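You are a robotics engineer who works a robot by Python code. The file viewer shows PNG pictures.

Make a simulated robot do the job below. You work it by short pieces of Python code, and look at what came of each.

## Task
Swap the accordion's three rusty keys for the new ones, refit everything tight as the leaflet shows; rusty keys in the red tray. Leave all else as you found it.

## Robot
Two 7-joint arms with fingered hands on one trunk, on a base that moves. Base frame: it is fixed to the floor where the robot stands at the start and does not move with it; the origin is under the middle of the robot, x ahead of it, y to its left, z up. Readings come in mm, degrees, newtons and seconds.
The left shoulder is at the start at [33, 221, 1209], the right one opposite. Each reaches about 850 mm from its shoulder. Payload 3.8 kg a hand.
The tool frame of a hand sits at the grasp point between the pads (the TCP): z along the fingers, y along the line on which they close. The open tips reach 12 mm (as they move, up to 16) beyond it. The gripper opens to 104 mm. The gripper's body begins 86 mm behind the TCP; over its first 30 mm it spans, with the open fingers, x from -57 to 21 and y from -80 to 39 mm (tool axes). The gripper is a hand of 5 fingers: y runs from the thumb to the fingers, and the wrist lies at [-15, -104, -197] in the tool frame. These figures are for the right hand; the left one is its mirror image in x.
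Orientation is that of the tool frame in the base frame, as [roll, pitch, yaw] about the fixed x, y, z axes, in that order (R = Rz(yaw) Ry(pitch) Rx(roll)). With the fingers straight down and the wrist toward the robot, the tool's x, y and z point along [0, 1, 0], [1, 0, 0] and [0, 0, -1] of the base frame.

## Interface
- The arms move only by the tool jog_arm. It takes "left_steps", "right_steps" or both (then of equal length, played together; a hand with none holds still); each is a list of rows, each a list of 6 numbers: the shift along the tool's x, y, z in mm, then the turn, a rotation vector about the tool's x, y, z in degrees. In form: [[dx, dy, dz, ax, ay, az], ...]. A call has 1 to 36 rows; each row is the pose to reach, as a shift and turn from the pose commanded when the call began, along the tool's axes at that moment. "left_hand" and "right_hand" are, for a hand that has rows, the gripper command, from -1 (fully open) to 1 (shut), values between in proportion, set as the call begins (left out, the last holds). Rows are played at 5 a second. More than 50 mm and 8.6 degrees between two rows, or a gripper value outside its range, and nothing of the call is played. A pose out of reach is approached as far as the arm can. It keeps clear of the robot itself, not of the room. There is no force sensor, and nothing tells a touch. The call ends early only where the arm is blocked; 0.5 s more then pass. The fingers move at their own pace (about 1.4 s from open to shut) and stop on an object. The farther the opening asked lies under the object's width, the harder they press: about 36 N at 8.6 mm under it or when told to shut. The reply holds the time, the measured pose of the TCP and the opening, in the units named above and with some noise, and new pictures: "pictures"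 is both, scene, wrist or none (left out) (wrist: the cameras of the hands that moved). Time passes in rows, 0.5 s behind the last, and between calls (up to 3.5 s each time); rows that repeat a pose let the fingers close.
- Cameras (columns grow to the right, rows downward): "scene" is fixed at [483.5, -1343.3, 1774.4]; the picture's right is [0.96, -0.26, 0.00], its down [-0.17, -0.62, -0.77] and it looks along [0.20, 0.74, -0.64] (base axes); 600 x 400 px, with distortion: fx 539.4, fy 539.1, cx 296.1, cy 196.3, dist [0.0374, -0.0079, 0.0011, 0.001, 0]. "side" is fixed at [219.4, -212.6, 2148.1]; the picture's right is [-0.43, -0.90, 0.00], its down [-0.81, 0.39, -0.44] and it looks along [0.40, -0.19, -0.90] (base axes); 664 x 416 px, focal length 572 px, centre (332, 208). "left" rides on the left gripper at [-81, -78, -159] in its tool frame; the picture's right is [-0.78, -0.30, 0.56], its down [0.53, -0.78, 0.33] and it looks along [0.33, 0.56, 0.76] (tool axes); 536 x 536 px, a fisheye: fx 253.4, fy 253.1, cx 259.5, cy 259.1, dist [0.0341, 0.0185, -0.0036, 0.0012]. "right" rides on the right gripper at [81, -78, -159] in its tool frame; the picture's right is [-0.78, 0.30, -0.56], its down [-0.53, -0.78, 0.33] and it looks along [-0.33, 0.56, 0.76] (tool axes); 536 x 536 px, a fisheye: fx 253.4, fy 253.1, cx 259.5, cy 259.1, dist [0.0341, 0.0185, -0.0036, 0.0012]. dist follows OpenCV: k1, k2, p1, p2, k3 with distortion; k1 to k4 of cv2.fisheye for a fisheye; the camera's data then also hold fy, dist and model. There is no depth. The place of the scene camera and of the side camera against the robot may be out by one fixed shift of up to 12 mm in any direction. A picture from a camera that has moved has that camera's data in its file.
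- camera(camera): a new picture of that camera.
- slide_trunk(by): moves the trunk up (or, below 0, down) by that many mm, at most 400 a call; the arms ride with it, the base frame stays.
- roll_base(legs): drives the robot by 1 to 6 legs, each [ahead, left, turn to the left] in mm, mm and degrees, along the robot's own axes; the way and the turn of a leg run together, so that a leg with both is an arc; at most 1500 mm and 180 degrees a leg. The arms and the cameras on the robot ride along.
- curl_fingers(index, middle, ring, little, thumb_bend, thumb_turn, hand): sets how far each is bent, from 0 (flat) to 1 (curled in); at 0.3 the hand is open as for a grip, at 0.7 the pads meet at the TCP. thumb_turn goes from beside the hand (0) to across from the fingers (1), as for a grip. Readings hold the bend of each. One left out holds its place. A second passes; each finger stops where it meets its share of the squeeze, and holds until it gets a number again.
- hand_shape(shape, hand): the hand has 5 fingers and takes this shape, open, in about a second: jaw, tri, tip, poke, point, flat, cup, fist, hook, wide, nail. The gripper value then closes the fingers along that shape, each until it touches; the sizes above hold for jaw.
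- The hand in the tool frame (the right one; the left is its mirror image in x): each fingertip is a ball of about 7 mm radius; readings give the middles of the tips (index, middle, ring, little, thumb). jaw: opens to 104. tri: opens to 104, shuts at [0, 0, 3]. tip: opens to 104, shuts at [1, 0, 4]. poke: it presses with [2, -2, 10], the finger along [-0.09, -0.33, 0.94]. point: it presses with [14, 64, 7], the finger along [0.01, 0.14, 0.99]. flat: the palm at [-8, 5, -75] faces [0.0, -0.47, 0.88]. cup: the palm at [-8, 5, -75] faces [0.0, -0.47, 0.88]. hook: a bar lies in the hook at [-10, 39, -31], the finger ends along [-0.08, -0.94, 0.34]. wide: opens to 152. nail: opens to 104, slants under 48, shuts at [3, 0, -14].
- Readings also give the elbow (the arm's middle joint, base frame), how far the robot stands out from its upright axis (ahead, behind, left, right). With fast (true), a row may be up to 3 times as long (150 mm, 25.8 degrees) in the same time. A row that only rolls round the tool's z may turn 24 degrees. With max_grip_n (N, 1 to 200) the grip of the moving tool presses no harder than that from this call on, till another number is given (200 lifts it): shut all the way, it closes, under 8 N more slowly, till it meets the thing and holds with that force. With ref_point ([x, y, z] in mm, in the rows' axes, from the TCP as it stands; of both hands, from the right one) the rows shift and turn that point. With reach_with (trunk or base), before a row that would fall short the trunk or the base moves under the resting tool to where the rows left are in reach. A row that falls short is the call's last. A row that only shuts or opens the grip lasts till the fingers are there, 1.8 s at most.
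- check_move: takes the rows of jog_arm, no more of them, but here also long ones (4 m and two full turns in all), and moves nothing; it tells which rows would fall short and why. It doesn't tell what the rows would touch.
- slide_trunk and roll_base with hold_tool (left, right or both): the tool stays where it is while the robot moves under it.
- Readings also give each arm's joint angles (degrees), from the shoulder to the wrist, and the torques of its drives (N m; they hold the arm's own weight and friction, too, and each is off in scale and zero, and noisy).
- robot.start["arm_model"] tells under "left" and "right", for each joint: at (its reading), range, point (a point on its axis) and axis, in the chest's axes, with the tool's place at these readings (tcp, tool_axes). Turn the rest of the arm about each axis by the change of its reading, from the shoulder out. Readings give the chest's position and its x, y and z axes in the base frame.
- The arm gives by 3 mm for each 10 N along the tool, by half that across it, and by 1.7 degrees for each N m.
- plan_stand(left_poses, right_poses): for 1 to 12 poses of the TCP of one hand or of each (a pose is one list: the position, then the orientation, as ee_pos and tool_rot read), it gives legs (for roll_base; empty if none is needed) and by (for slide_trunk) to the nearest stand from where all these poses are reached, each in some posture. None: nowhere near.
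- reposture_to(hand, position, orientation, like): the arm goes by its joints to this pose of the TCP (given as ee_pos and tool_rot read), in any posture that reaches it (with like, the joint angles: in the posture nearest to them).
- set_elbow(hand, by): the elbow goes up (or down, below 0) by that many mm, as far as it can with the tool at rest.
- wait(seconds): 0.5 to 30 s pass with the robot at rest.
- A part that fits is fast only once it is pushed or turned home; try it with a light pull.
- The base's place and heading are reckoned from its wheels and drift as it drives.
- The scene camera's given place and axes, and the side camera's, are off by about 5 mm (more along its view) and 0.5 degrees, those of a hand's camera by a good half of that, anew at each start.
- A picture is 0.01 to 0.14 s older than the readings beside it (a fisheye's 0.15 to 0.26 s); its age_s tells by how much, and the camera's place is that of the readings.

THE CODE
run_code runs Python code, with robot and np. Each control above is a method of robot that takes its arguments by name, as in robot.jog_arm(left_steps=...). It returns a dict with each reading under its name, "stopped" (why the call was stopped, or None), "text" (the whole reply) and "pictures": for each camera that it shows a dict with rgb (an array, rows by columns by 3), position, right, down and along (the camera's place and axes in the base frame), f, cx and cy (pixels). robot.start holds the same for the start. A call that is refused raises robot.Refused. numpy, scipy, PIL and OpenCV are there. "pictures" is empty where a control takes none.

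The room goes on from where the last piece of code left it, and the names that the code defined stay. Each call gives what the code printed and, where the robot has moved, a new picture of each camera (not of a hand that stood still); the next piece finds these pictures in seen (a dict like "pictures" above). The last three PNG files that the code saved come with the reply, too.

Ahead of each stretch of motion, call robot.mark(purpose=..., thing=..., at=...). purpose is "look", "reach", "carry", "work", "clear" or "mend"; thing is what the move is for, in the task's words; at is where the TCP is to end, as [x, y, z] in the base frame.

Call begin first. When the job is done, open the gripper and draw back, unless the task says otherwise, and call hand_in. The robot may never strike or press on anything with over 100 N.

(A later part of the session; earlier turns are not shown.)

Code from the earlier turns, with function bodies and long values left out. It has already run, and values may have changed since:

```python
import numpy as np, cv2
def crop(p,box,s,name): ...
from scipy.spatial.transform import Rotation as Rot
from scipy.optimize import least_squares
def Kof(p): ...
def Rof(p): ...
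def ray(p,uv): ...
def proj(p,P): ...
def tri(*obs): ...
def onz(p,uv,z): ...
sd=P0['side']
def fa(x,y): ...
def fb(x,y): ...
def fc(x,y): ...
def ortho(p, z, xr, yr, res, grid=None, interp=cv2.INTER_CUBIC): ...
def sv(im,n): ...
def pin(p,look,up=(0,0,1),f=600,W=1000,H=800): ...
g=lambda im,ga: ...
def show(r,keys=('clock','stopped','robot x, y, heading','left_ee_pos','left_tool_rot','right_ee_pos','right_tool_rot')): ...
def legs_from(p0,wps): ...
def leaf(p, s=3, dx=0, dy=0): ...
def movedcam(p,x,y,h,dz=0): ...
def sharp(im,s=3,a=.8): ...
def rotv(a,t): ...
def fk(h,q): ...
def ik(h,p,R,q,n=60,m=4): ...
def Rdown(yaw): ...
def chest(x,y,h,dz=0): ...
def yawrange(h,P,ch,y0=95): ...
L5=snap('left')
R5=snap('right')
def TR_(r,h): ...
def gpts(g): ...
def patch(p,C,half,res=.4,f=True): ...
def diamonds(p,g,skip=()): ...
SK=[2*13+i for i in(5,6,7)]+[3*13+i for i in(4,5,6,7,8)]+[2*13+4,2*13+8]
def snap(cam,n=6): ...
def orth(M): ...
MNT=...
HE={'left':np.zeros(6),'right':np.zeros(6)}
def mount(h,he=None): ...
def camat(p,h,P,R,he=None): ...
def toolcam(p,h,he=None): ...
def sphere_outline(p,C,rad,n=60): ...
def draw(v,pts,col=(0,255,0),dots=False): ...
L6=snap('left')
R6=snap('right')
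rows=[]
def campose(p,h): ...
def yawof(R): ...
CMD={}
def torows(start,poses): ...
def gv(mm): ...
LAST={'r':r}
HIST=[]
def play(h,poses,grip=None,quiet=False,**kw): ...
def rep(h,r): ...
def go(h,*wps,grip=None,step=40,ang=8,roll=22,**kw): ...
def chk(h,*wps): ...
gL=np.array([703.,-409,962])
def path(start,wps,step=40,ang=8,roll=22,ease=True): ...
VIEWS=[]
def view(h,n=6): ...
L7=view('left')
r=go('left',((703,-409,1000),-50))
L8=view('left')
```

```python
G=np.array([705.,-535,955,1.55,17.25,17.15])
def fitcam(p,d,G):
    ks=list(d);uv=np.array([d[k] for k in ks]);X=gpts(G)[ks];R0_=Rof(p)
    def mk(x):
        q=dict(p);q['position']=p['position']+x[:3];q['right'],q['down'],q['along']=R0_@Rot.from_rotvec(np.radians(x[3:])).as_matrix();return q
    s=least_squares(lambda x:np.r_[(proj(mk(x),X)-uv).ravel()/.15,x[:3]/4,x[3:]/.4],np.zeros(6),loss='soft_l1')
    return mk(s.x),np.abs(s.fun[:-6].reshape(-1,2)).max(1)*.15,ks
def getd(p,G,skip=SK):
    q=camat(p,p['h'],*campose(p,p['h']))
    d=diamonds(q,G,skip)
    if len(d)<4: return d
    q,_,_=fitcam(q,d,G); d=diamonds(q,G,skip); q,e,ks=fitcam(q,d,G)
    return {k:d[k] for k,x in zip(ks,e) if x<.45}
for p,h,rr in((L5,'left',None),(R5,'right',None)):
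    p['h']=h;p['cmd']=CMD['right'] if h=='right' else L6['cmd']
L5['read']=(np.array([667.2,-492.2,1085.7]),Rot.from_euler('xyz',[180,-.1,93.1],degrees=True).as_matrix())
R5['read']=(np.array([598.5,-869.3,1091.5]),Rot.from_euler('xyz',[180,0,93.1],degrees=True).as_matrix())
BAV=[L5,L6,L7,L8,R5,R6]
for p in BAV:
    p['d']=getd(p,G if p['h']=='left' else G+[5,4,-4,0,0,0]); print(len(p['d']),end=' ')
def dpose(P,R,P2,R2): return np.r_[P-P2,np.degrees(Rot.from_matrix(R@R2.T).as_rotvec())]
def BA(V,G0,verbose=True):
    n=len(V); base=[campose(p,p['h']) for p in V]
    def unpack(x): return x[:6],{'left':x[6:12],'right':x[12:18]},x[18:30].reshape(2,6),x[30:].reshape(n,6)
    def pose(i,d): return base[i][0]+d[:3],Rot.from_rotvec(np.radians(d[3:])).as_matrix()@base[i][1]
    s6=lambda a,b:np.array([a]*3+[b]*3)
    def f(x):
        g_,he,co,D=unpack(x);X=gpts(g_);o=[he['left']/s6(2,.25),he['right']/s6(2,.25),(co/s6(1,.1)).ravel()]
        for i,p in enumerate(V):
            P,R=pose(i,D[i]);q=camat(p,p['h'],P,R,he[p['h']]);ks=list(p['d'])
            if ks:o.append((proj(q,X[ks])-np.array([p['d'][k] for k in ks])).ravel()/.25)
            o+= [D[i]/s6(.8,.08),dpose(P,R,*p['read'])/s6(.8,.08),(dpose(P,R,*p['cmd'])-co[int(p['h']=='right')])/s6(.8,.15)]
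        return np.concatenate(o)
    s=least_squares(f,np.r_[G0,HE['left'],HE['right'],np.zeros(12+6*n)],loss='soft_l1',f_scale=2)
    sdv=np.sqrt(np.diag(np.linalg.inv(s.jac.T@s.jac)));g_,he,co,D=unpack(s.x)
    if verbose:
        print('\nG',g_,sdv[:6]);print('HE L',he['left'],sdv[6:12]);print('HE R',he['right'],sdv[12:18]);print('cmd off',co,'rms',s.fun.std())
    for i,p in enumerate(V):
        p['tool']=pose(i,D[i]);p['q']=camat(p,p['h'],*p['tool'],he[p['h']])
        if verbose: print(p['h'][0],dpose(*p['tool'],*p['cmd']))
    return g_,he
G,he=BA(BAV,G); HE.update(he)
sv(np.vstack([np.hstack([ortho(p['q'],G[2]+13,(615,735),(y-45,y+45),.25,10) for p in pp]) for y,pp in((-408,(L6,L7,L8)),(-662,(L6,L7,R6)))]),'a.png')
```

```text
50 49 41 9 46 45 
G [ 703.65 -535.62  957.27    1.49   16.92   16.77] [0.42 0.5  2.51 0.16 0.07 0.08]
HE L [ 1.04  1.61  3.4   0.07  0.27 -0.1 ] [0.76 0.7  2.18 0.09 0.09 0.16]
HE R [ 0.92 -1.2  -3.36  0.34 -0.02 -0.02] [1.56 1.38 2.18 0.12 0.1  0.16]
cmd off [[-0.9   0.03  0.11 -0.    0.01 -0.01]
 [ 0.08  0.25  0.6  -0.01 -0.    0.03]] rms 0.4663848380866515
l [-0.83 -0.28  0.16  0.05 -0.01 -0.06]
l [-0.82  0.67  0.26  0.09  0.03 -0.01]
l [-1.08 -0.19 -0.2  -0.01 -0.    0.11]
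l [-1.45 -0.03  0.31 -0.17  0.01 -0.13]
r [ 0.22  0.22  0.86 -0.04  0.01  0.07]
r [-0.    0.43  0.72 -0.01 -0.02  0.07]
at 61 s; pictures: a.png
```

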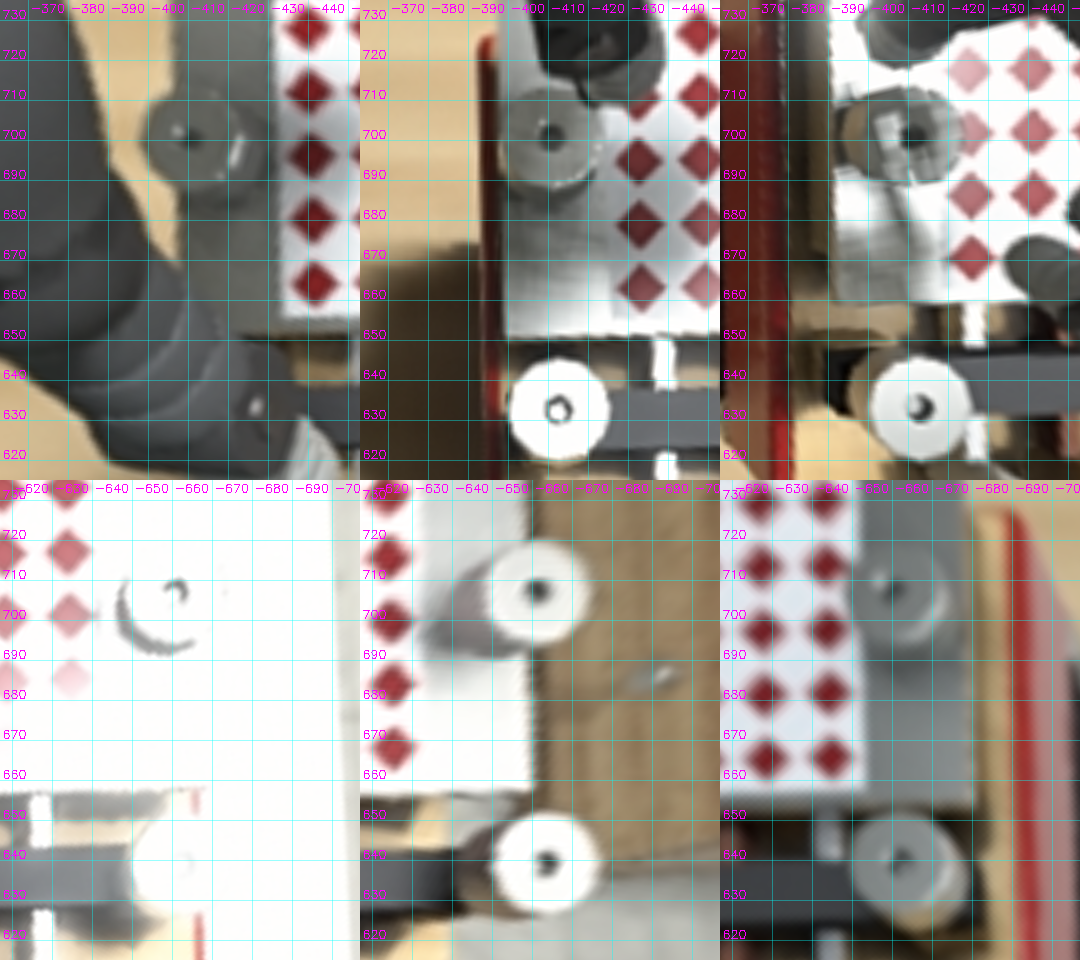

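```python
def tipview(p,f=2200,W=450,H=400,ga=.7):
    q=toolcam(p,p['h']);tips=p['tips'];row=[]
    for C in((tips[0]+tips[1])/2,tips[4]):
        v=pin(q,C,up=(0,0,-1),f=f,W=W,H=H); v['rgb']=g(v['rgb'],ga)
        for t in tips[[0,1,4]]: draw(v,sphere_outline(v,t,7,40),dots=True)
        row.append(v['rgb'])
    return np.hstack(row)
sv(np.vstack([tipview(p) for p in(L6,L7,R6)]),'a.png')
v=pin(L8['q'],(680,-410,955),f=1500,W=1100,H=800); sv(v['rgb'],'b.png')
v=pin(L7['q'],(630,-480,945),f=1300,W=1200,H=800); sv(v['rgb'],'c.png')
```

```text
at 61 s; pictures: a.png, b.png, c.png
```

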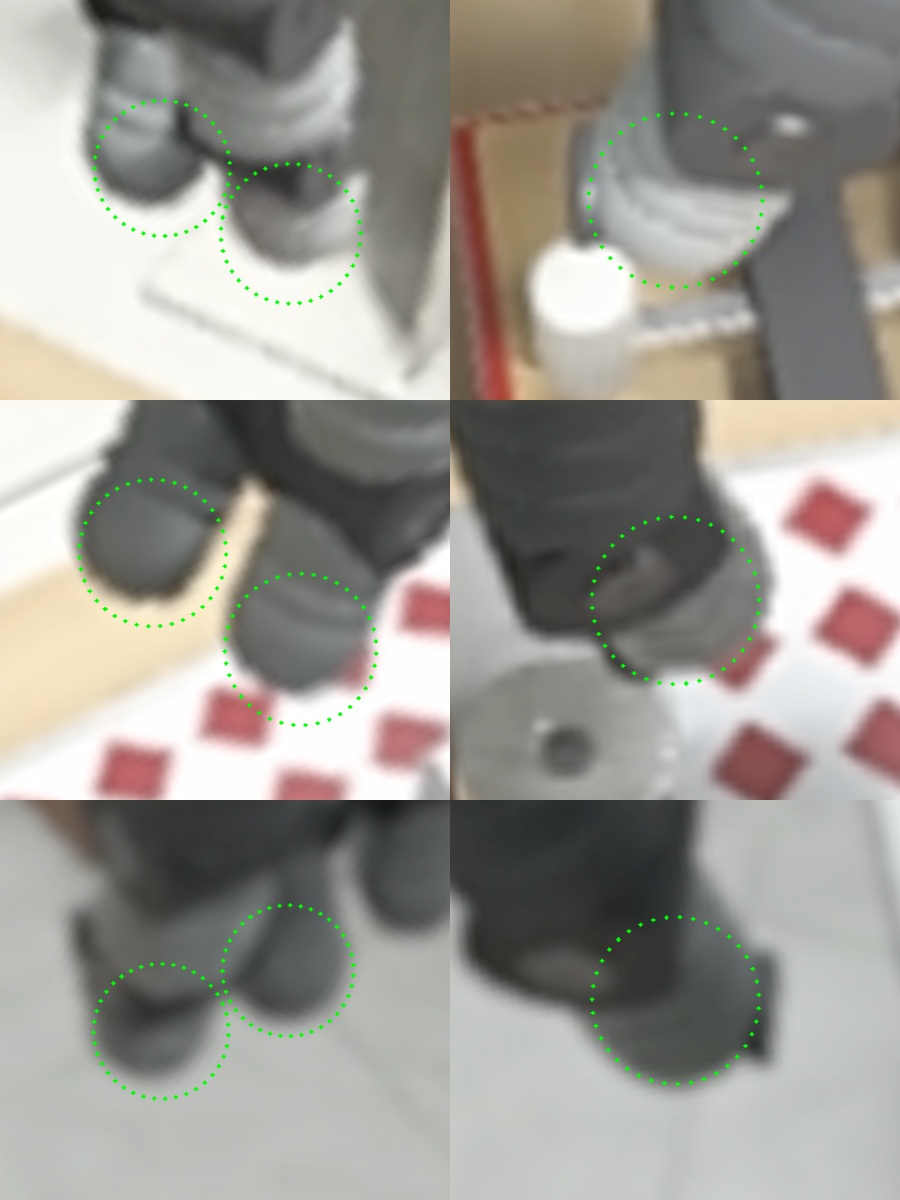

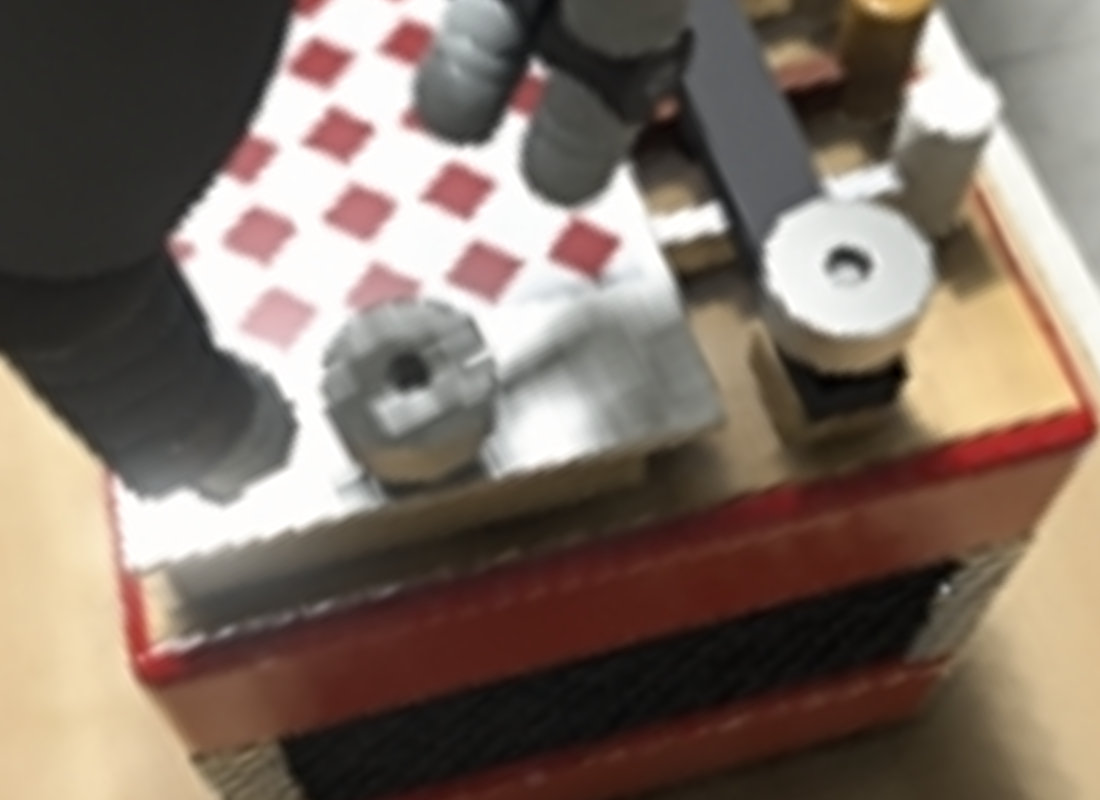

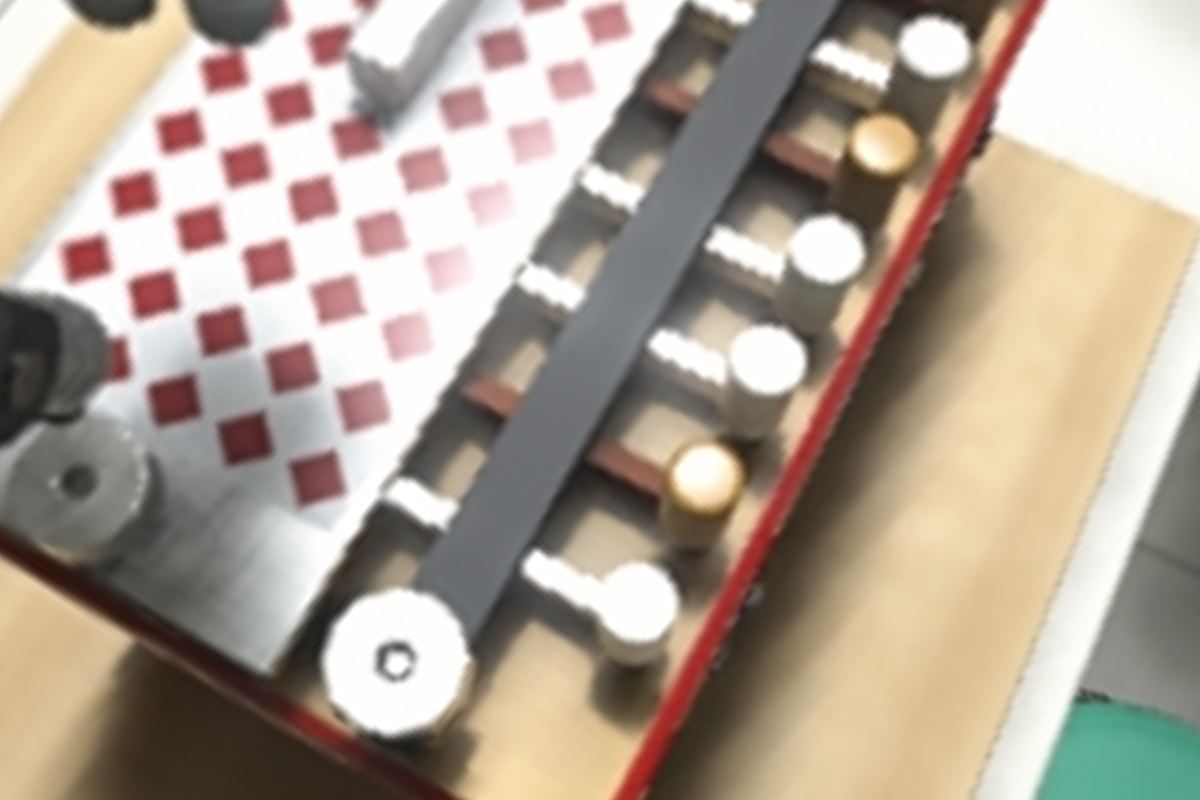

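```python
CMD['left']=(CMD['left'][0]+[-1.0,0,0.1],CMD['left'][1]); CMD['right']=(CMD['right'][0]+[0.1,0.3,0.7],CMD['right'][1])
for p in BAV: p['cmd']=(p['cmd'][0]+([-1.0,0,0.1] if p['h']=='left' else [0.1,0.3,0.7]),p['cmd'][1])
NUT=dict(gL=np.array([700.5,-407.8,970.3]),bL=np.array([633,-409.7,970.3]),gR=np.array([707,-664.3,970.3]),bR=np.array([639.3,-666.3,970.3]))
def grip(h,v,**kw): return play(h,[CMD[h]],grip=v,**kw)
P=NUT['gL']+[0,0,-1.8]
robot.mark(purpose='reach',thing='left grille nut',at=P.tolist())
r=go('left',(P,-50),step=16); La=view('left')
r=grip('left',1,max_grip_n=25); Lb=view('left')
def near(p,f=1700,W=600,H=500,C=(0,0,5)):
    v=pin(toolcam(p,p['h']),C,up=(0,0,-1),f=f,W=W,H=H); return v
sv(np.hstack([g(near(p)['rgb'],.8) for p in(La,Lb)]),'a.png')
```

```text
l t=62.0 cmd [ 700.5 -407.8  968.5] yaw -50.0 err [-0.6  0.6  0.3] [-0.1  0.1 -0.2] gap 41.6 tips [[-9.0, 27.9, 4.3], [8.7, 28.2, 3.4], [0.5, -29.3, 3.2]]
l t=63.7 cmd [ 700.5 -407.8  968.5] yaw -50.0 err [-1.1  0.6  0.1] [-0.1  0.1 -0.2] gap 17.5 tips [[-9.0, 12.3, 3.0], [10.1, 16.9, 4.3], [-0.5, -14.8, 2.3]]
at 64 s; pictures: scene, left, side, a.png
```

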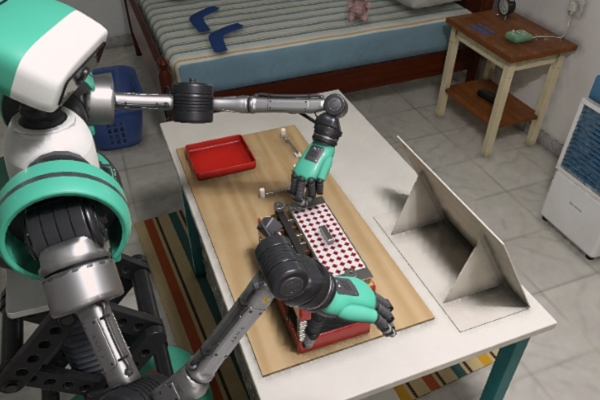

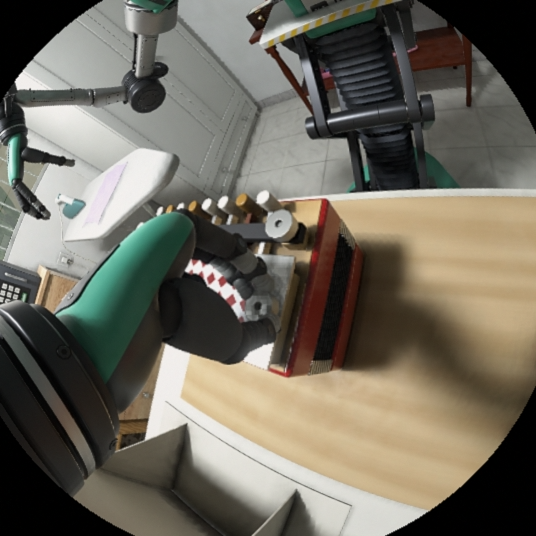

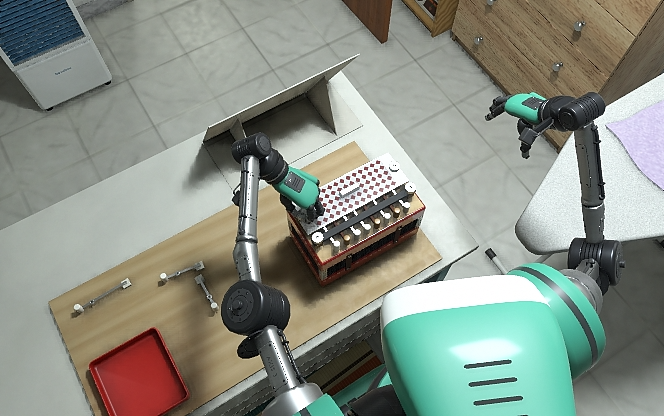

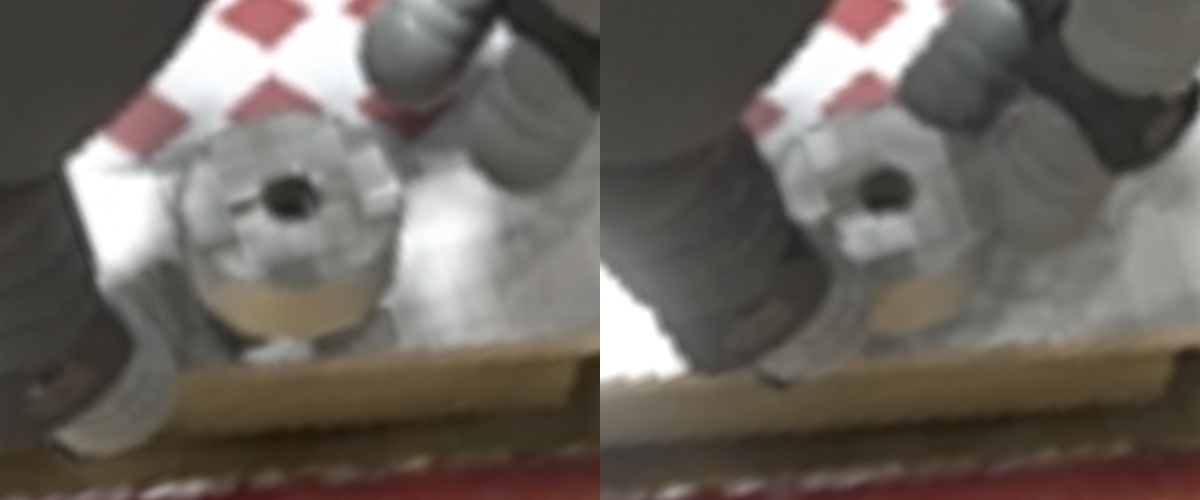

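```python
def circ(C,rad,n=48,R=np.eye(3)):
    t=np.linspace(0,2*np.pi,n+1); return np.array(C,float)+np.c_[rad*np.cos(t),rad*np.sin(t),0*t]@R.T
o=[]
for p in(La,Lb):
    v=near(p,f=2200,W=750,H=650); v['rgb']=g(v['rgb'],.7)
    for t in p['tips'][[0,1,4]]: draw(v,sphere_outline(v,t,7,40),dots=True)
    draw(v,circ((0,0,-1.8),12.7),(255,0,0),dots=True);draw(v,circ((0,0,-1.8),3,12),(255,0,0),dots=True)
    o.append(v['rgb'])
sv(np.hstack(o),'a.png')
s=snap('scene');crop(s,(255,165,345,235),12,'b.png')
s=snap('side');crop(s,(270,170,350,250),10,'c.png')
print(r['left_bend'],r['left_joint torques'],HIST[-2][2]['left_joint torques'])
```

```text
[0.66, 0.63, 0.98, 0.99, 0.63, 1.0] [15.83, -0.36, 3.16, 2.39, 0.92, 0.33, -0.38] [15.01, -2.08, 2.85, 2.28, 0.98, -0.04, -0.33]
at 64 s; pictures: a.png, b.png, c.png
```

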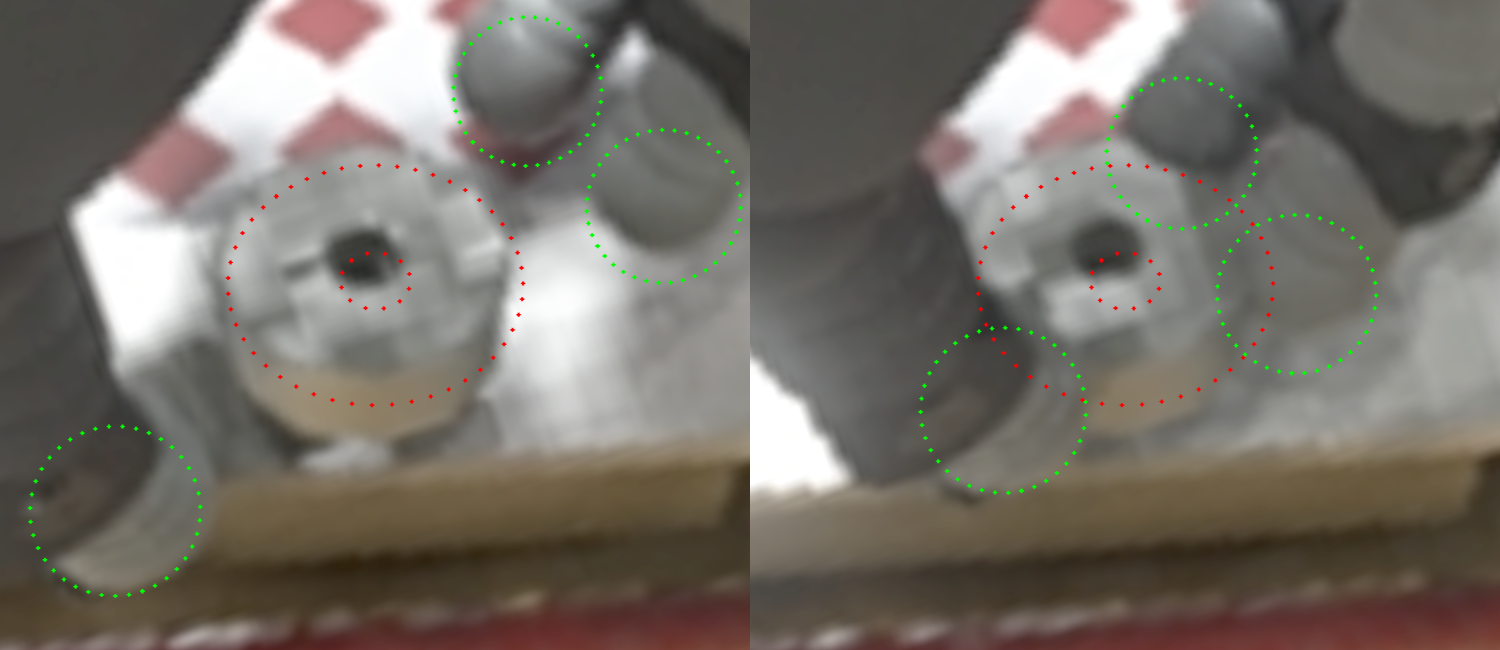

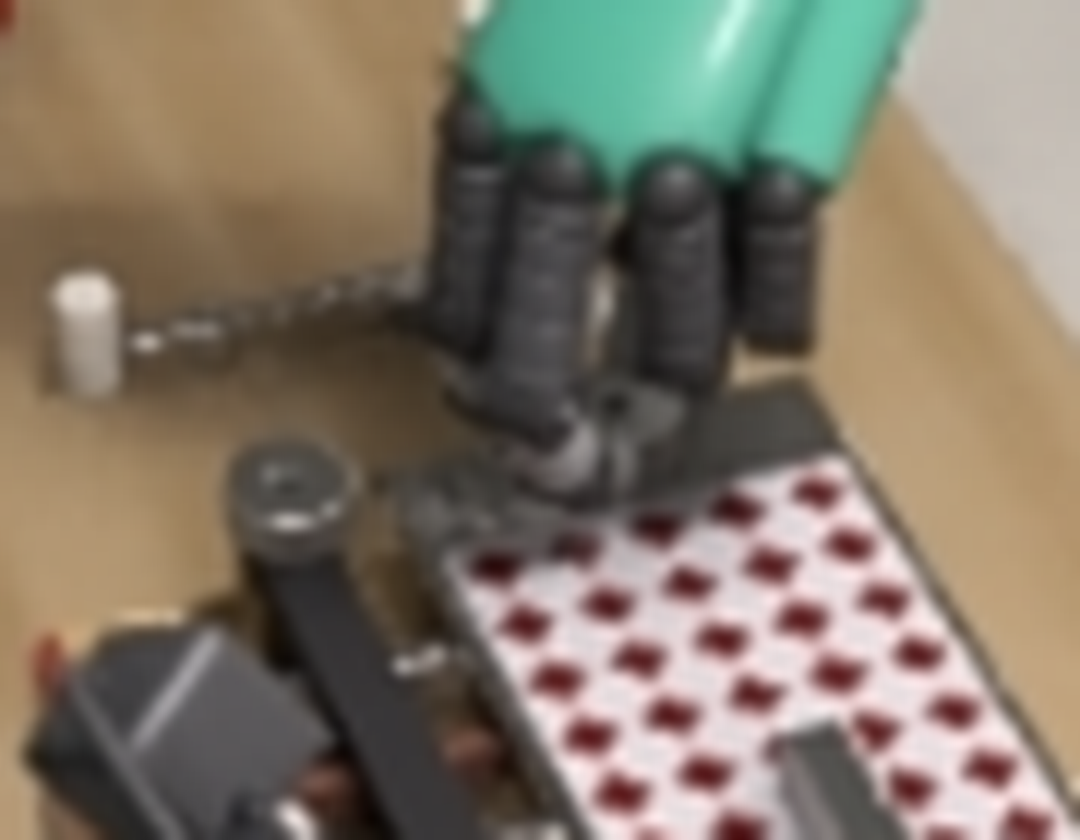

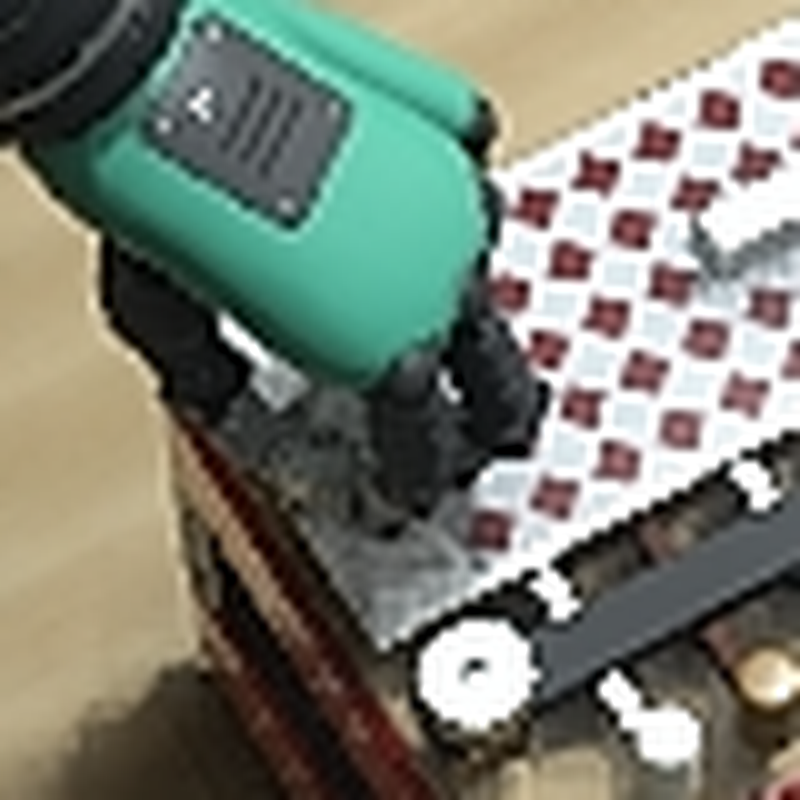

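```python
robot.mark(purpose='work',thing='left grille nut',at=P.tolist())
r=go('left',(P,40),(P,130),(P,150),roll=19); Lc=view('left')
print(r['left_joint angles'],r['left_joint torques'],r['chest position'])
r=grip('left',gv(38)); Ld=view('left')
o=[]
for p in(Lc,Ld):
    v=near(p,f=2200,W=750,H=650); v['rgb']=g(v['rgb'],.8)
    draw(v,circ((0,0,-1.8),12.7),(255,0,0),dots=True);draw(v,circ((0,0,-1.8),3,12),(255,0,0),dots=True)
    o.append(v['rgb'])
sv(np.hstack(o),'a.png')
```

```text
l t=66.8 cmd [ 700.5 -407.8  968.5] yaw 150.0 err [ 2.5 -5.2  1.4] [-0.2 -0.3 -0.2] gap 13.1 tips [[-9.0, 11.2, 2.9], [8.0, 14.6, 3.9], [-3.0, -16.1, 2.9]]
[83.5, 3.3, -83.0, 76.2, 46.3, -114.7, 120.8] [11.68, 2.38, 2.95, -0.11, 0.38, -2.52, -0.7] [174.7, -425.1, 1210.5]
l t=68.4 cmd [ 700.5 -407.8  968.5] yaw 150.0 err [-0.5 -0.4  0.1] [ 0.1 -0.1 -0.1] gap 39.3 tips [[-8.9, 25.5, 4.1], [9.6, 26.2, 3.7], [0.6, -27.1, 2.9]]
at 68 s; pictures: scene, left, side, a.png
```

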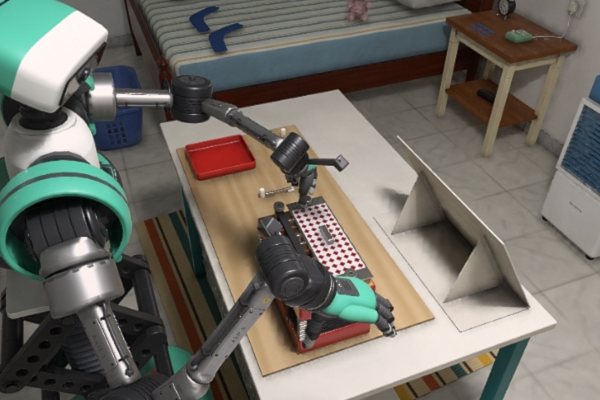

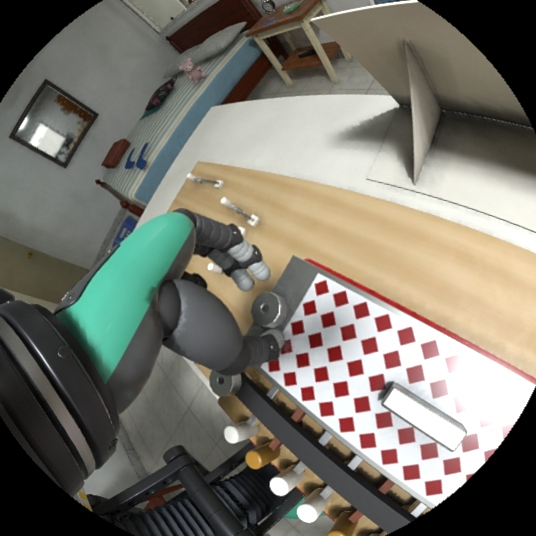

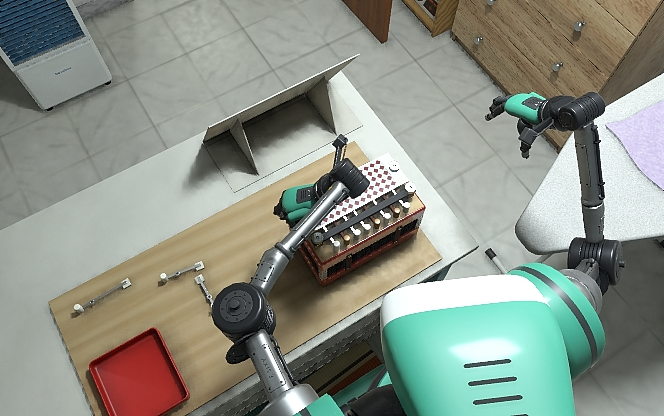

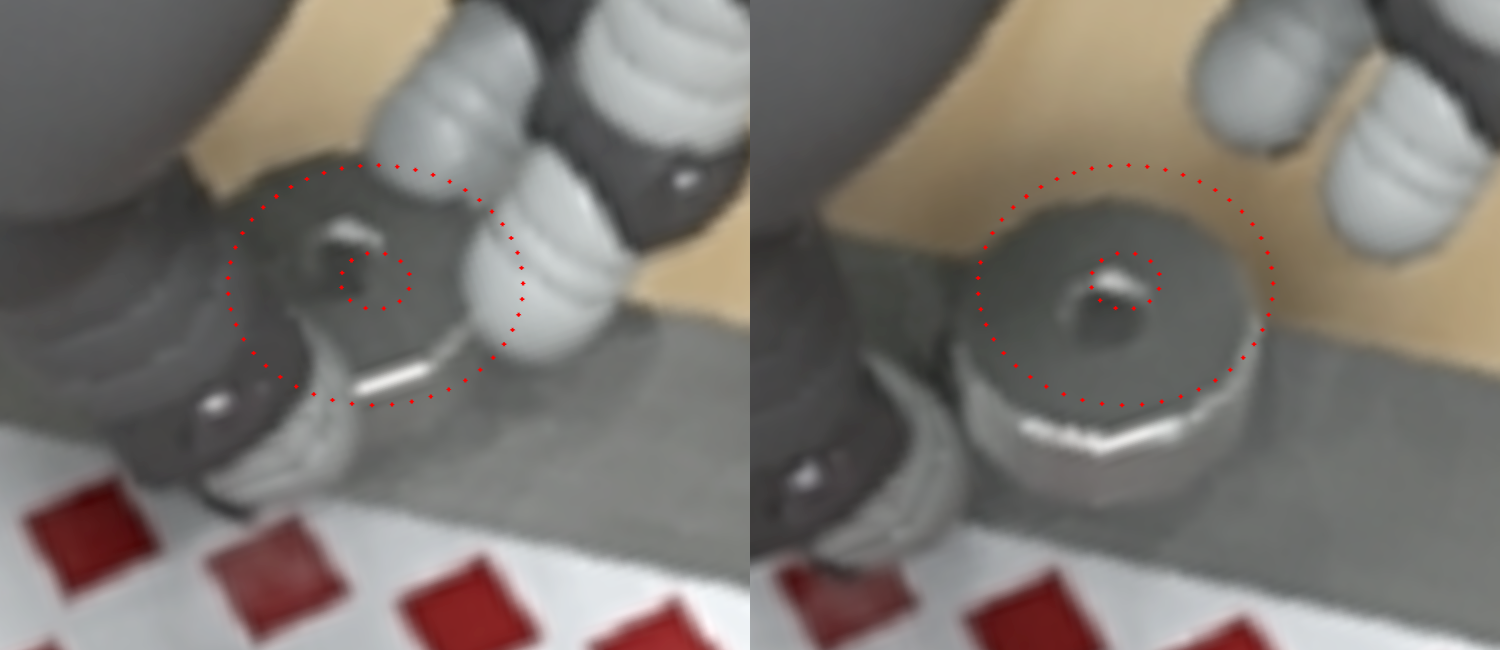

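```python
for p in(La,Ld,Lc): p['d']=getd(p,G); print(len(p['d']),end=' ')
G2,he2=BA(BAV+[Ld],G)
for p in(La,Lc,Ld):
    q=camat(p,'left',*campose(p,'left'))
    if len(p['d'])>3:
        q2,e,ks=fitcam(q,p['d'],G); t,M=mount('left'); R=Rof(q2).T@M; Pt=q2['position']-R@t
        print('tool by grille - cmd',dpose(Pt,R,*p['cmd']),'read-cmd',dpose(*p['read'],*p['cmd']),'cam-cmd',dpose(*campose(p,'left'),*p['cmd']))
SD6=snap('side');SC6=snap('scene')
sv(np.hstack([ortho(p,970.3,(615,735),(-453,-363),.25,10) for p in (L8['q'],camat(La,'left',*campose(La,'left')),camat(Ld,'left',*campose(Ld,'left')),Ld['q'])]),'a.png')
def shift(a,b,box):
    A=cv2.cvtColor(np.asarray(a['rgb']).astype(np.float32),cv2.COLOR_RGB2GRAY)[box[1]:box[3],box[0]:box[2]];B=cv2.cvtColor(np.asarray(b['rgb']).astype(np.float32),cv2.COLOR_RGB2GRAY)[box[1]:box[3],box[0]:box[2]]
    w=np.eye(2,3,dtype=np.float32); cc,w=cv2.findTransformECC(A,B,w,cv2.MOTION_TRANSLATION,(3,100,1e-6),None,1); return round(cc,3),w[:,2]
print(shift(sd,SD6,(380,160,428,215)),shift(sd,SD6,(310,240,370,290)),shift(sd,SD6,(60,290,135,320)))
```

```text
0 26 25 
G [ 703.62 -535.85  958.01    1.52   16.87   16.71] [0.39 0.43 2.27 0.15 0.06 0.06]
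HE L [ 1.24  2.39  3.2   0.08  0.25 -0.13] [0.54 0.54 2.09 0.08 0.08 0.15]
HE R [ 1.19 -0.49 -3.12  0.34 -0.02 -0.06] [1.3  1.23 2.09 0.12 0.09 0.15]
cmd off [[-0.19  0.02 -0.04  0.01  0.   -0.02]
 [ 0.04  0.05  0.14 -0.01 -0.    0.03]] rms 0.47078014949798525
l [-0.26 -0.59 -0.17  0.05  0.   -0.07]
l [-0.24  0.36 -0.08  0.09  0.04 -0.01]
l [-0.24 -0.19 -0.41 -0.01 -0.    0.11]
l [-0.15 -0.24  0.31 -0.17  0.01 -0.12]
r [ 0.16 -0.03  0.25 -0.04  0.01  0.07]
r [-0.06  0.17  0.11 -0.01 -0.02  0.07]
l [-0.2   0.86  0.11  0.08 -0.02 -0.07]
tool by grille - cmd [ 2.96 -3.71  1.3  -0.11 -0.15 -0.7 ] read-cmd [ 2.5  -5.2   1.4  -0.15 -0.26 -0.2 ] cam-cmd [ 1.64 -3.48  0.8  -0.07 -0.12 -0.13]
tool by grille - cmd [ 0.23  1.8   0.36  0.27 -0.13 -0.11] read-cmd [-0.5  -0.4   0.1   0.09 -0.05 -0.1 ] cam-cmd [-0.5   0.53 -0.88  0.06  0.01 -0.04]
(0.98, array([0.07, 0.13], dtype=float32)) (0.874, array([ 0.25, -0.07], dtype=float32)) (0.948, array([0.05, 0.17], dtype=float32))
at 68 s; pictures: a.png
```

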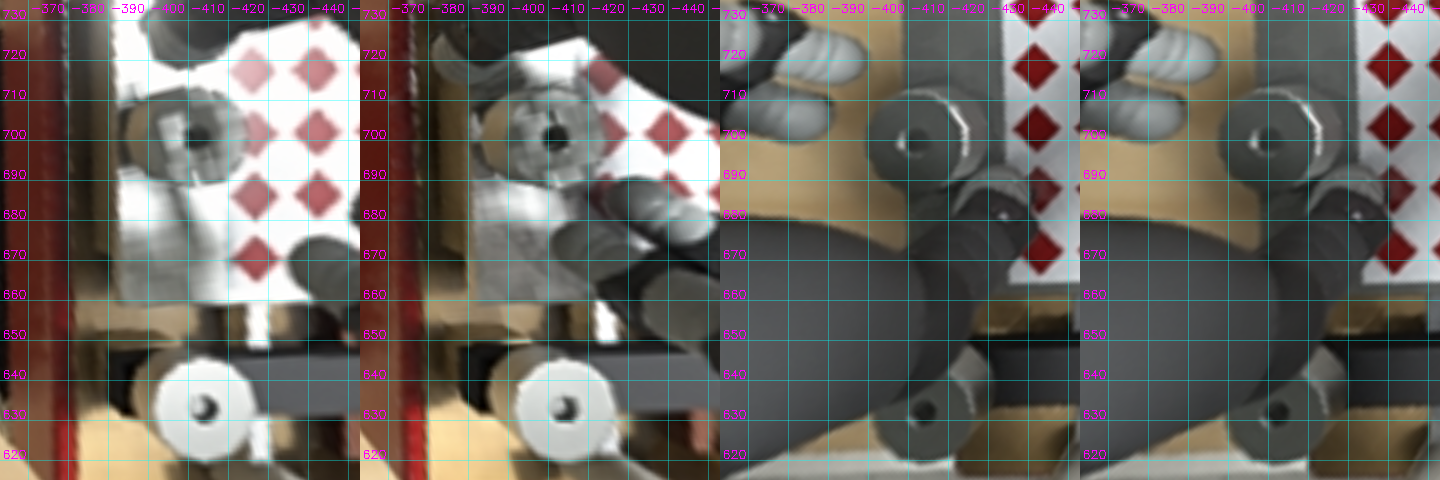

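```python
G=G2;HE.update(he2);BAV.append(Ld)
def tortho(p,z,half=22,res=.1,c=(0,0),ga=.8,grid=5):
    im=ortho(toolcam(p,p['h']),z,(c[0]-half,c[0]+half),(c[1]-half,c[1]+half),res,None)
    im=np.ascontiguousarray(g(im,ga)); n=im.shape[0]
    for k in np.arange(-20,21,grid):
        t=int(round((half-k)/res)); ov=im.copy(); cv2.line(ov,(t,0),(t,n),(0,255,255) if k else (255,0,0),1); cv2.line(ov,(0,t),(n,t),(0,255,255) if k else (255,0,0),1); im=cv2.addWeighted(ov,.35,im,.65,0)
    return im
# picture up = tool +x, picture left = tool +y
sv(np.hstack([tortho(p,-2.3) for p in(La,Lb,Ld)]),'a.png')
for p in(La,Lb,Ld): print(dpose(*campose(p,'left'),*p['cmd']),dpose(*p['read'],*p['cmd']))
for h,c,rr in HIST:
    pp,RR,_,_=fk(h,rr[h+'_joint angles']); Rc=orth(np.array(rr['chest axes']).T); print(dpose(Rc@pp+rr['chest position'],Rc@RR,*c),dpose(*TR_(rr,h),*c),rr['chest position'],rr['robot x, y, heading'])
```

```text
[-0.87 -1.17  0.47 -0.19 -0.   -0.3 ] [-0.6   0.6   0.3  -0.06  0.08 -0.2 ]
[-1.44 -1.08  0.18 -0.19  0.03 -0.29] [-1.1   0.6   0.1  -0.06  0.08 -0.2 ]
[-0.5   0.53 -0.88  0.06  0.01 -0.04] [-0.5  -0.4   0.1   0.09 -0.05 -0.1 ]
[-0.46 -1.64  1.28  0.02 -0.09  0.09] [-1.1  -0.5   0.2  -0.03  0.09  0.1 ] [174.9, -424.8, 1212.2] [181.2, -427.3, 3.0]
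[-0.65 -0.21  1.18 -0.17  0.05 -0.22] [-2.5  -0.3   0.5  -0.14  0.01 -0.2 ] [174.7, -424.5, 1212.4] [181.2, -427.3, 3.0]
[ 0.22 -0.99  0.69 -0.11  0.01 -0.26] [-0.6   0.6   0.3  -0.06  0.08 -0.2 ] [174.8, -424.7, 1212.4] [181.2, -427.3, 2.9]
[-0.09 -0.82  0.81 -0.07  0.04 -0.18] [-1.1   0.6   0.1  -0.06  0.08 -0.2 ] [174.5, -424.6, 1212.4] [181.2, -427.3, 3.0]
[ 2.45 -4.38  1.41 -0.15 -0.25 -0.2 ] [ 2.5  -5.2   1.4  -0.15 -0.26 -0.2 ] [174.7, -425.1, 1210.5] [181.2, -427.3, 2.9]
[ 0.6  -0.07 -0.19  0.08 -0.   -0.01] [-0.5  -0.4   0.1   0.09 -0.05 -0.1 ] [174.9, -425.0, 1211.3] [181.2, -427.3, 3.0]
at 68 s; pictures: a.png
```

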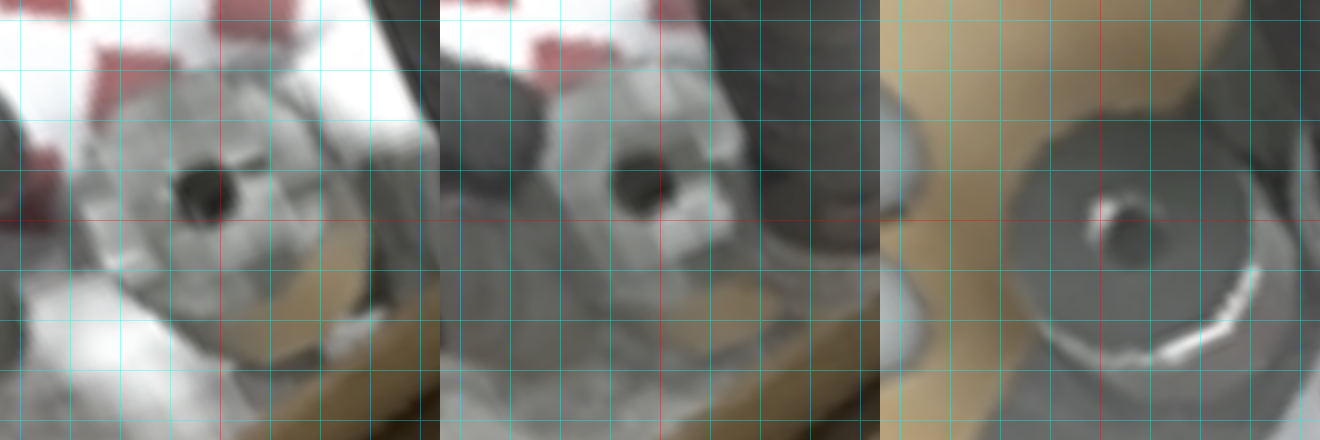

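```python
def wortho(p,C,half=20,res=.1,ga=.8,grid=5):
    im=np.ascontiguousarray(g(ortho(p,C[2],(C[0]-half,C[0]+half),(C[1]-half,C[1]+half),res,None),ga)); n=im.shape[0]
    if grid:
      for k in np.arange(-(half//grid)*grid,half+1,grid):
        t=int(round((half-k)/res)); ov=im.copy(); c=(0,255,255) if k else (255,0,0); cv2.line(ov,(t,0),(t,n),c,1); cv2.line(ov,(0,t),(n,t),c,1); im=cv2.addWeighted(ov,.3,im,.7,0)
    return im
NUT=dict(gL=np.array([700.5,-411.3,971.3]),bL=np.array([632.5,-413.1,971.3]),gR=np.array([707.1,-661.3,971.3]),bR=np.array([639.1,-663.3,971.3]))
sv(np.vstack([np.hstack([wortho(p['q'],NUT[k],18,.1,grid=18) for p in (L6,L7,L8,Ld)]) for k in('gL','bL')]+[np.hstack([wortho(p['q'],NUT[k],18,.1,grid=18) for k in('gR','bR') for p in (L7,R6)])]),'a.png')
```

```text
at 68 s; pictures: a.png
```

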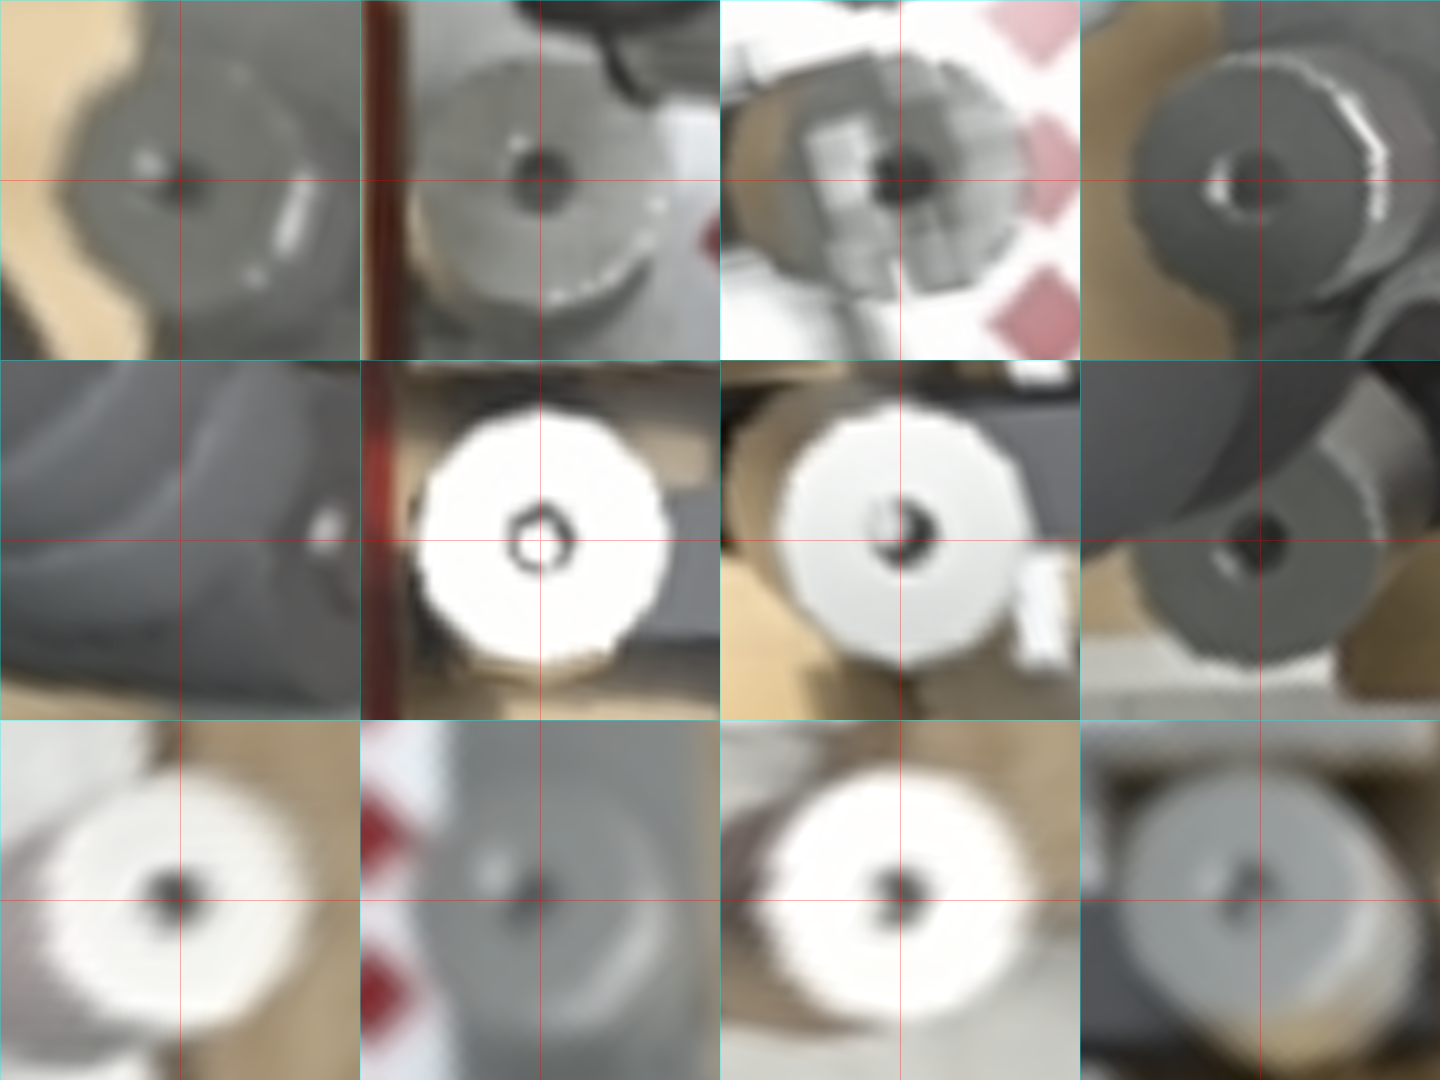

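```python
P=np.array([700.6,-411.4,969.0])
robot.mark(purpose='work',thing='left grille nut',at=P.tolist())
def rolls(P,y0,y1,n=None,roll=21):
    n=n or int(np.ceil(abs(y1-y0)/roll)); s=np.sign(y1-y0)
    ys=list(np.linspace(y0,y1-3*s,n+1)[1:])+[y1]
    return [(P,Rdown(y)) for y in ys]
r=play('left',[(P,Rdown(145))]+rolls(P,145,-50)); Le=view('left')
r=grip('left',1,max_grip_n=25); Lf=view('left')
r=play('left',rolls(P,-50,150)+[(P+[0,0,4],Rdown(150))]*2); Lg=view('left')
def bygrille(p,G_=None):
    G_=G if G_ is None else G_; h=p['h']; p['d']=getd(p,G_); q=camat(p,h,*campose(p,h))
    if len(p['d'])>5: q,e,ks=fitcam(q,p['d'],G_)
    t,M=mount(h); R=Rof(q).T@M; p['q']=q; p['tool']=(q['position']-R@t,R); return dpose(*p['tool'],*p['cmd'])
print(bygrille(Lg))
sv(np.vstack([np.hstack([tortho(p,-3) for p in(Le,Lf,Lg)]),np.hstack([wortho(p,NUT['gL'],22) for p in(camat(Le,'left',*campose(Le,'left')),Ld['q'],Lg['q'])])]),'a.png')
```

```text
l t=71.4 cmd [ 700.6 -411.4  969. ] yaw -50.0 err [ 0.5 -0.5  0.4] [-0.2  0.1 -0.1] gap 39.3 tips [[-8.9, 25.5, 4.1], [9.6, 26.2, 3.7], [0.6, -27.1, 2.9]]
l t=73.1 cmd [ 700.6 -411.4  969. ] yaw -50.0 err [ 0.5 -0.8 -0.1] [-0.1  0.2 -0.1] gap 18.0 tips [[-9.2, 15.4, 2.9], [8.9, 13.9, 3.4], [-0.4, -17.3, 2.2]]
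l t=76.2 cmd [ 700.6 -411.4  973. ] yaw 150.0 err [-1.   0.3 -3.6] [-0.2  0.3  0. ] gap 15.7 tips [[-8.0, 14.7, 3.1], [8.2, 13.1, 4.0], [-0.4, -17.3, 2.2]]
[-0.89  0.41 -2.72  0.04  0.22 -0.09]
at 76 s; pictures: scene, left, side, a.png
```

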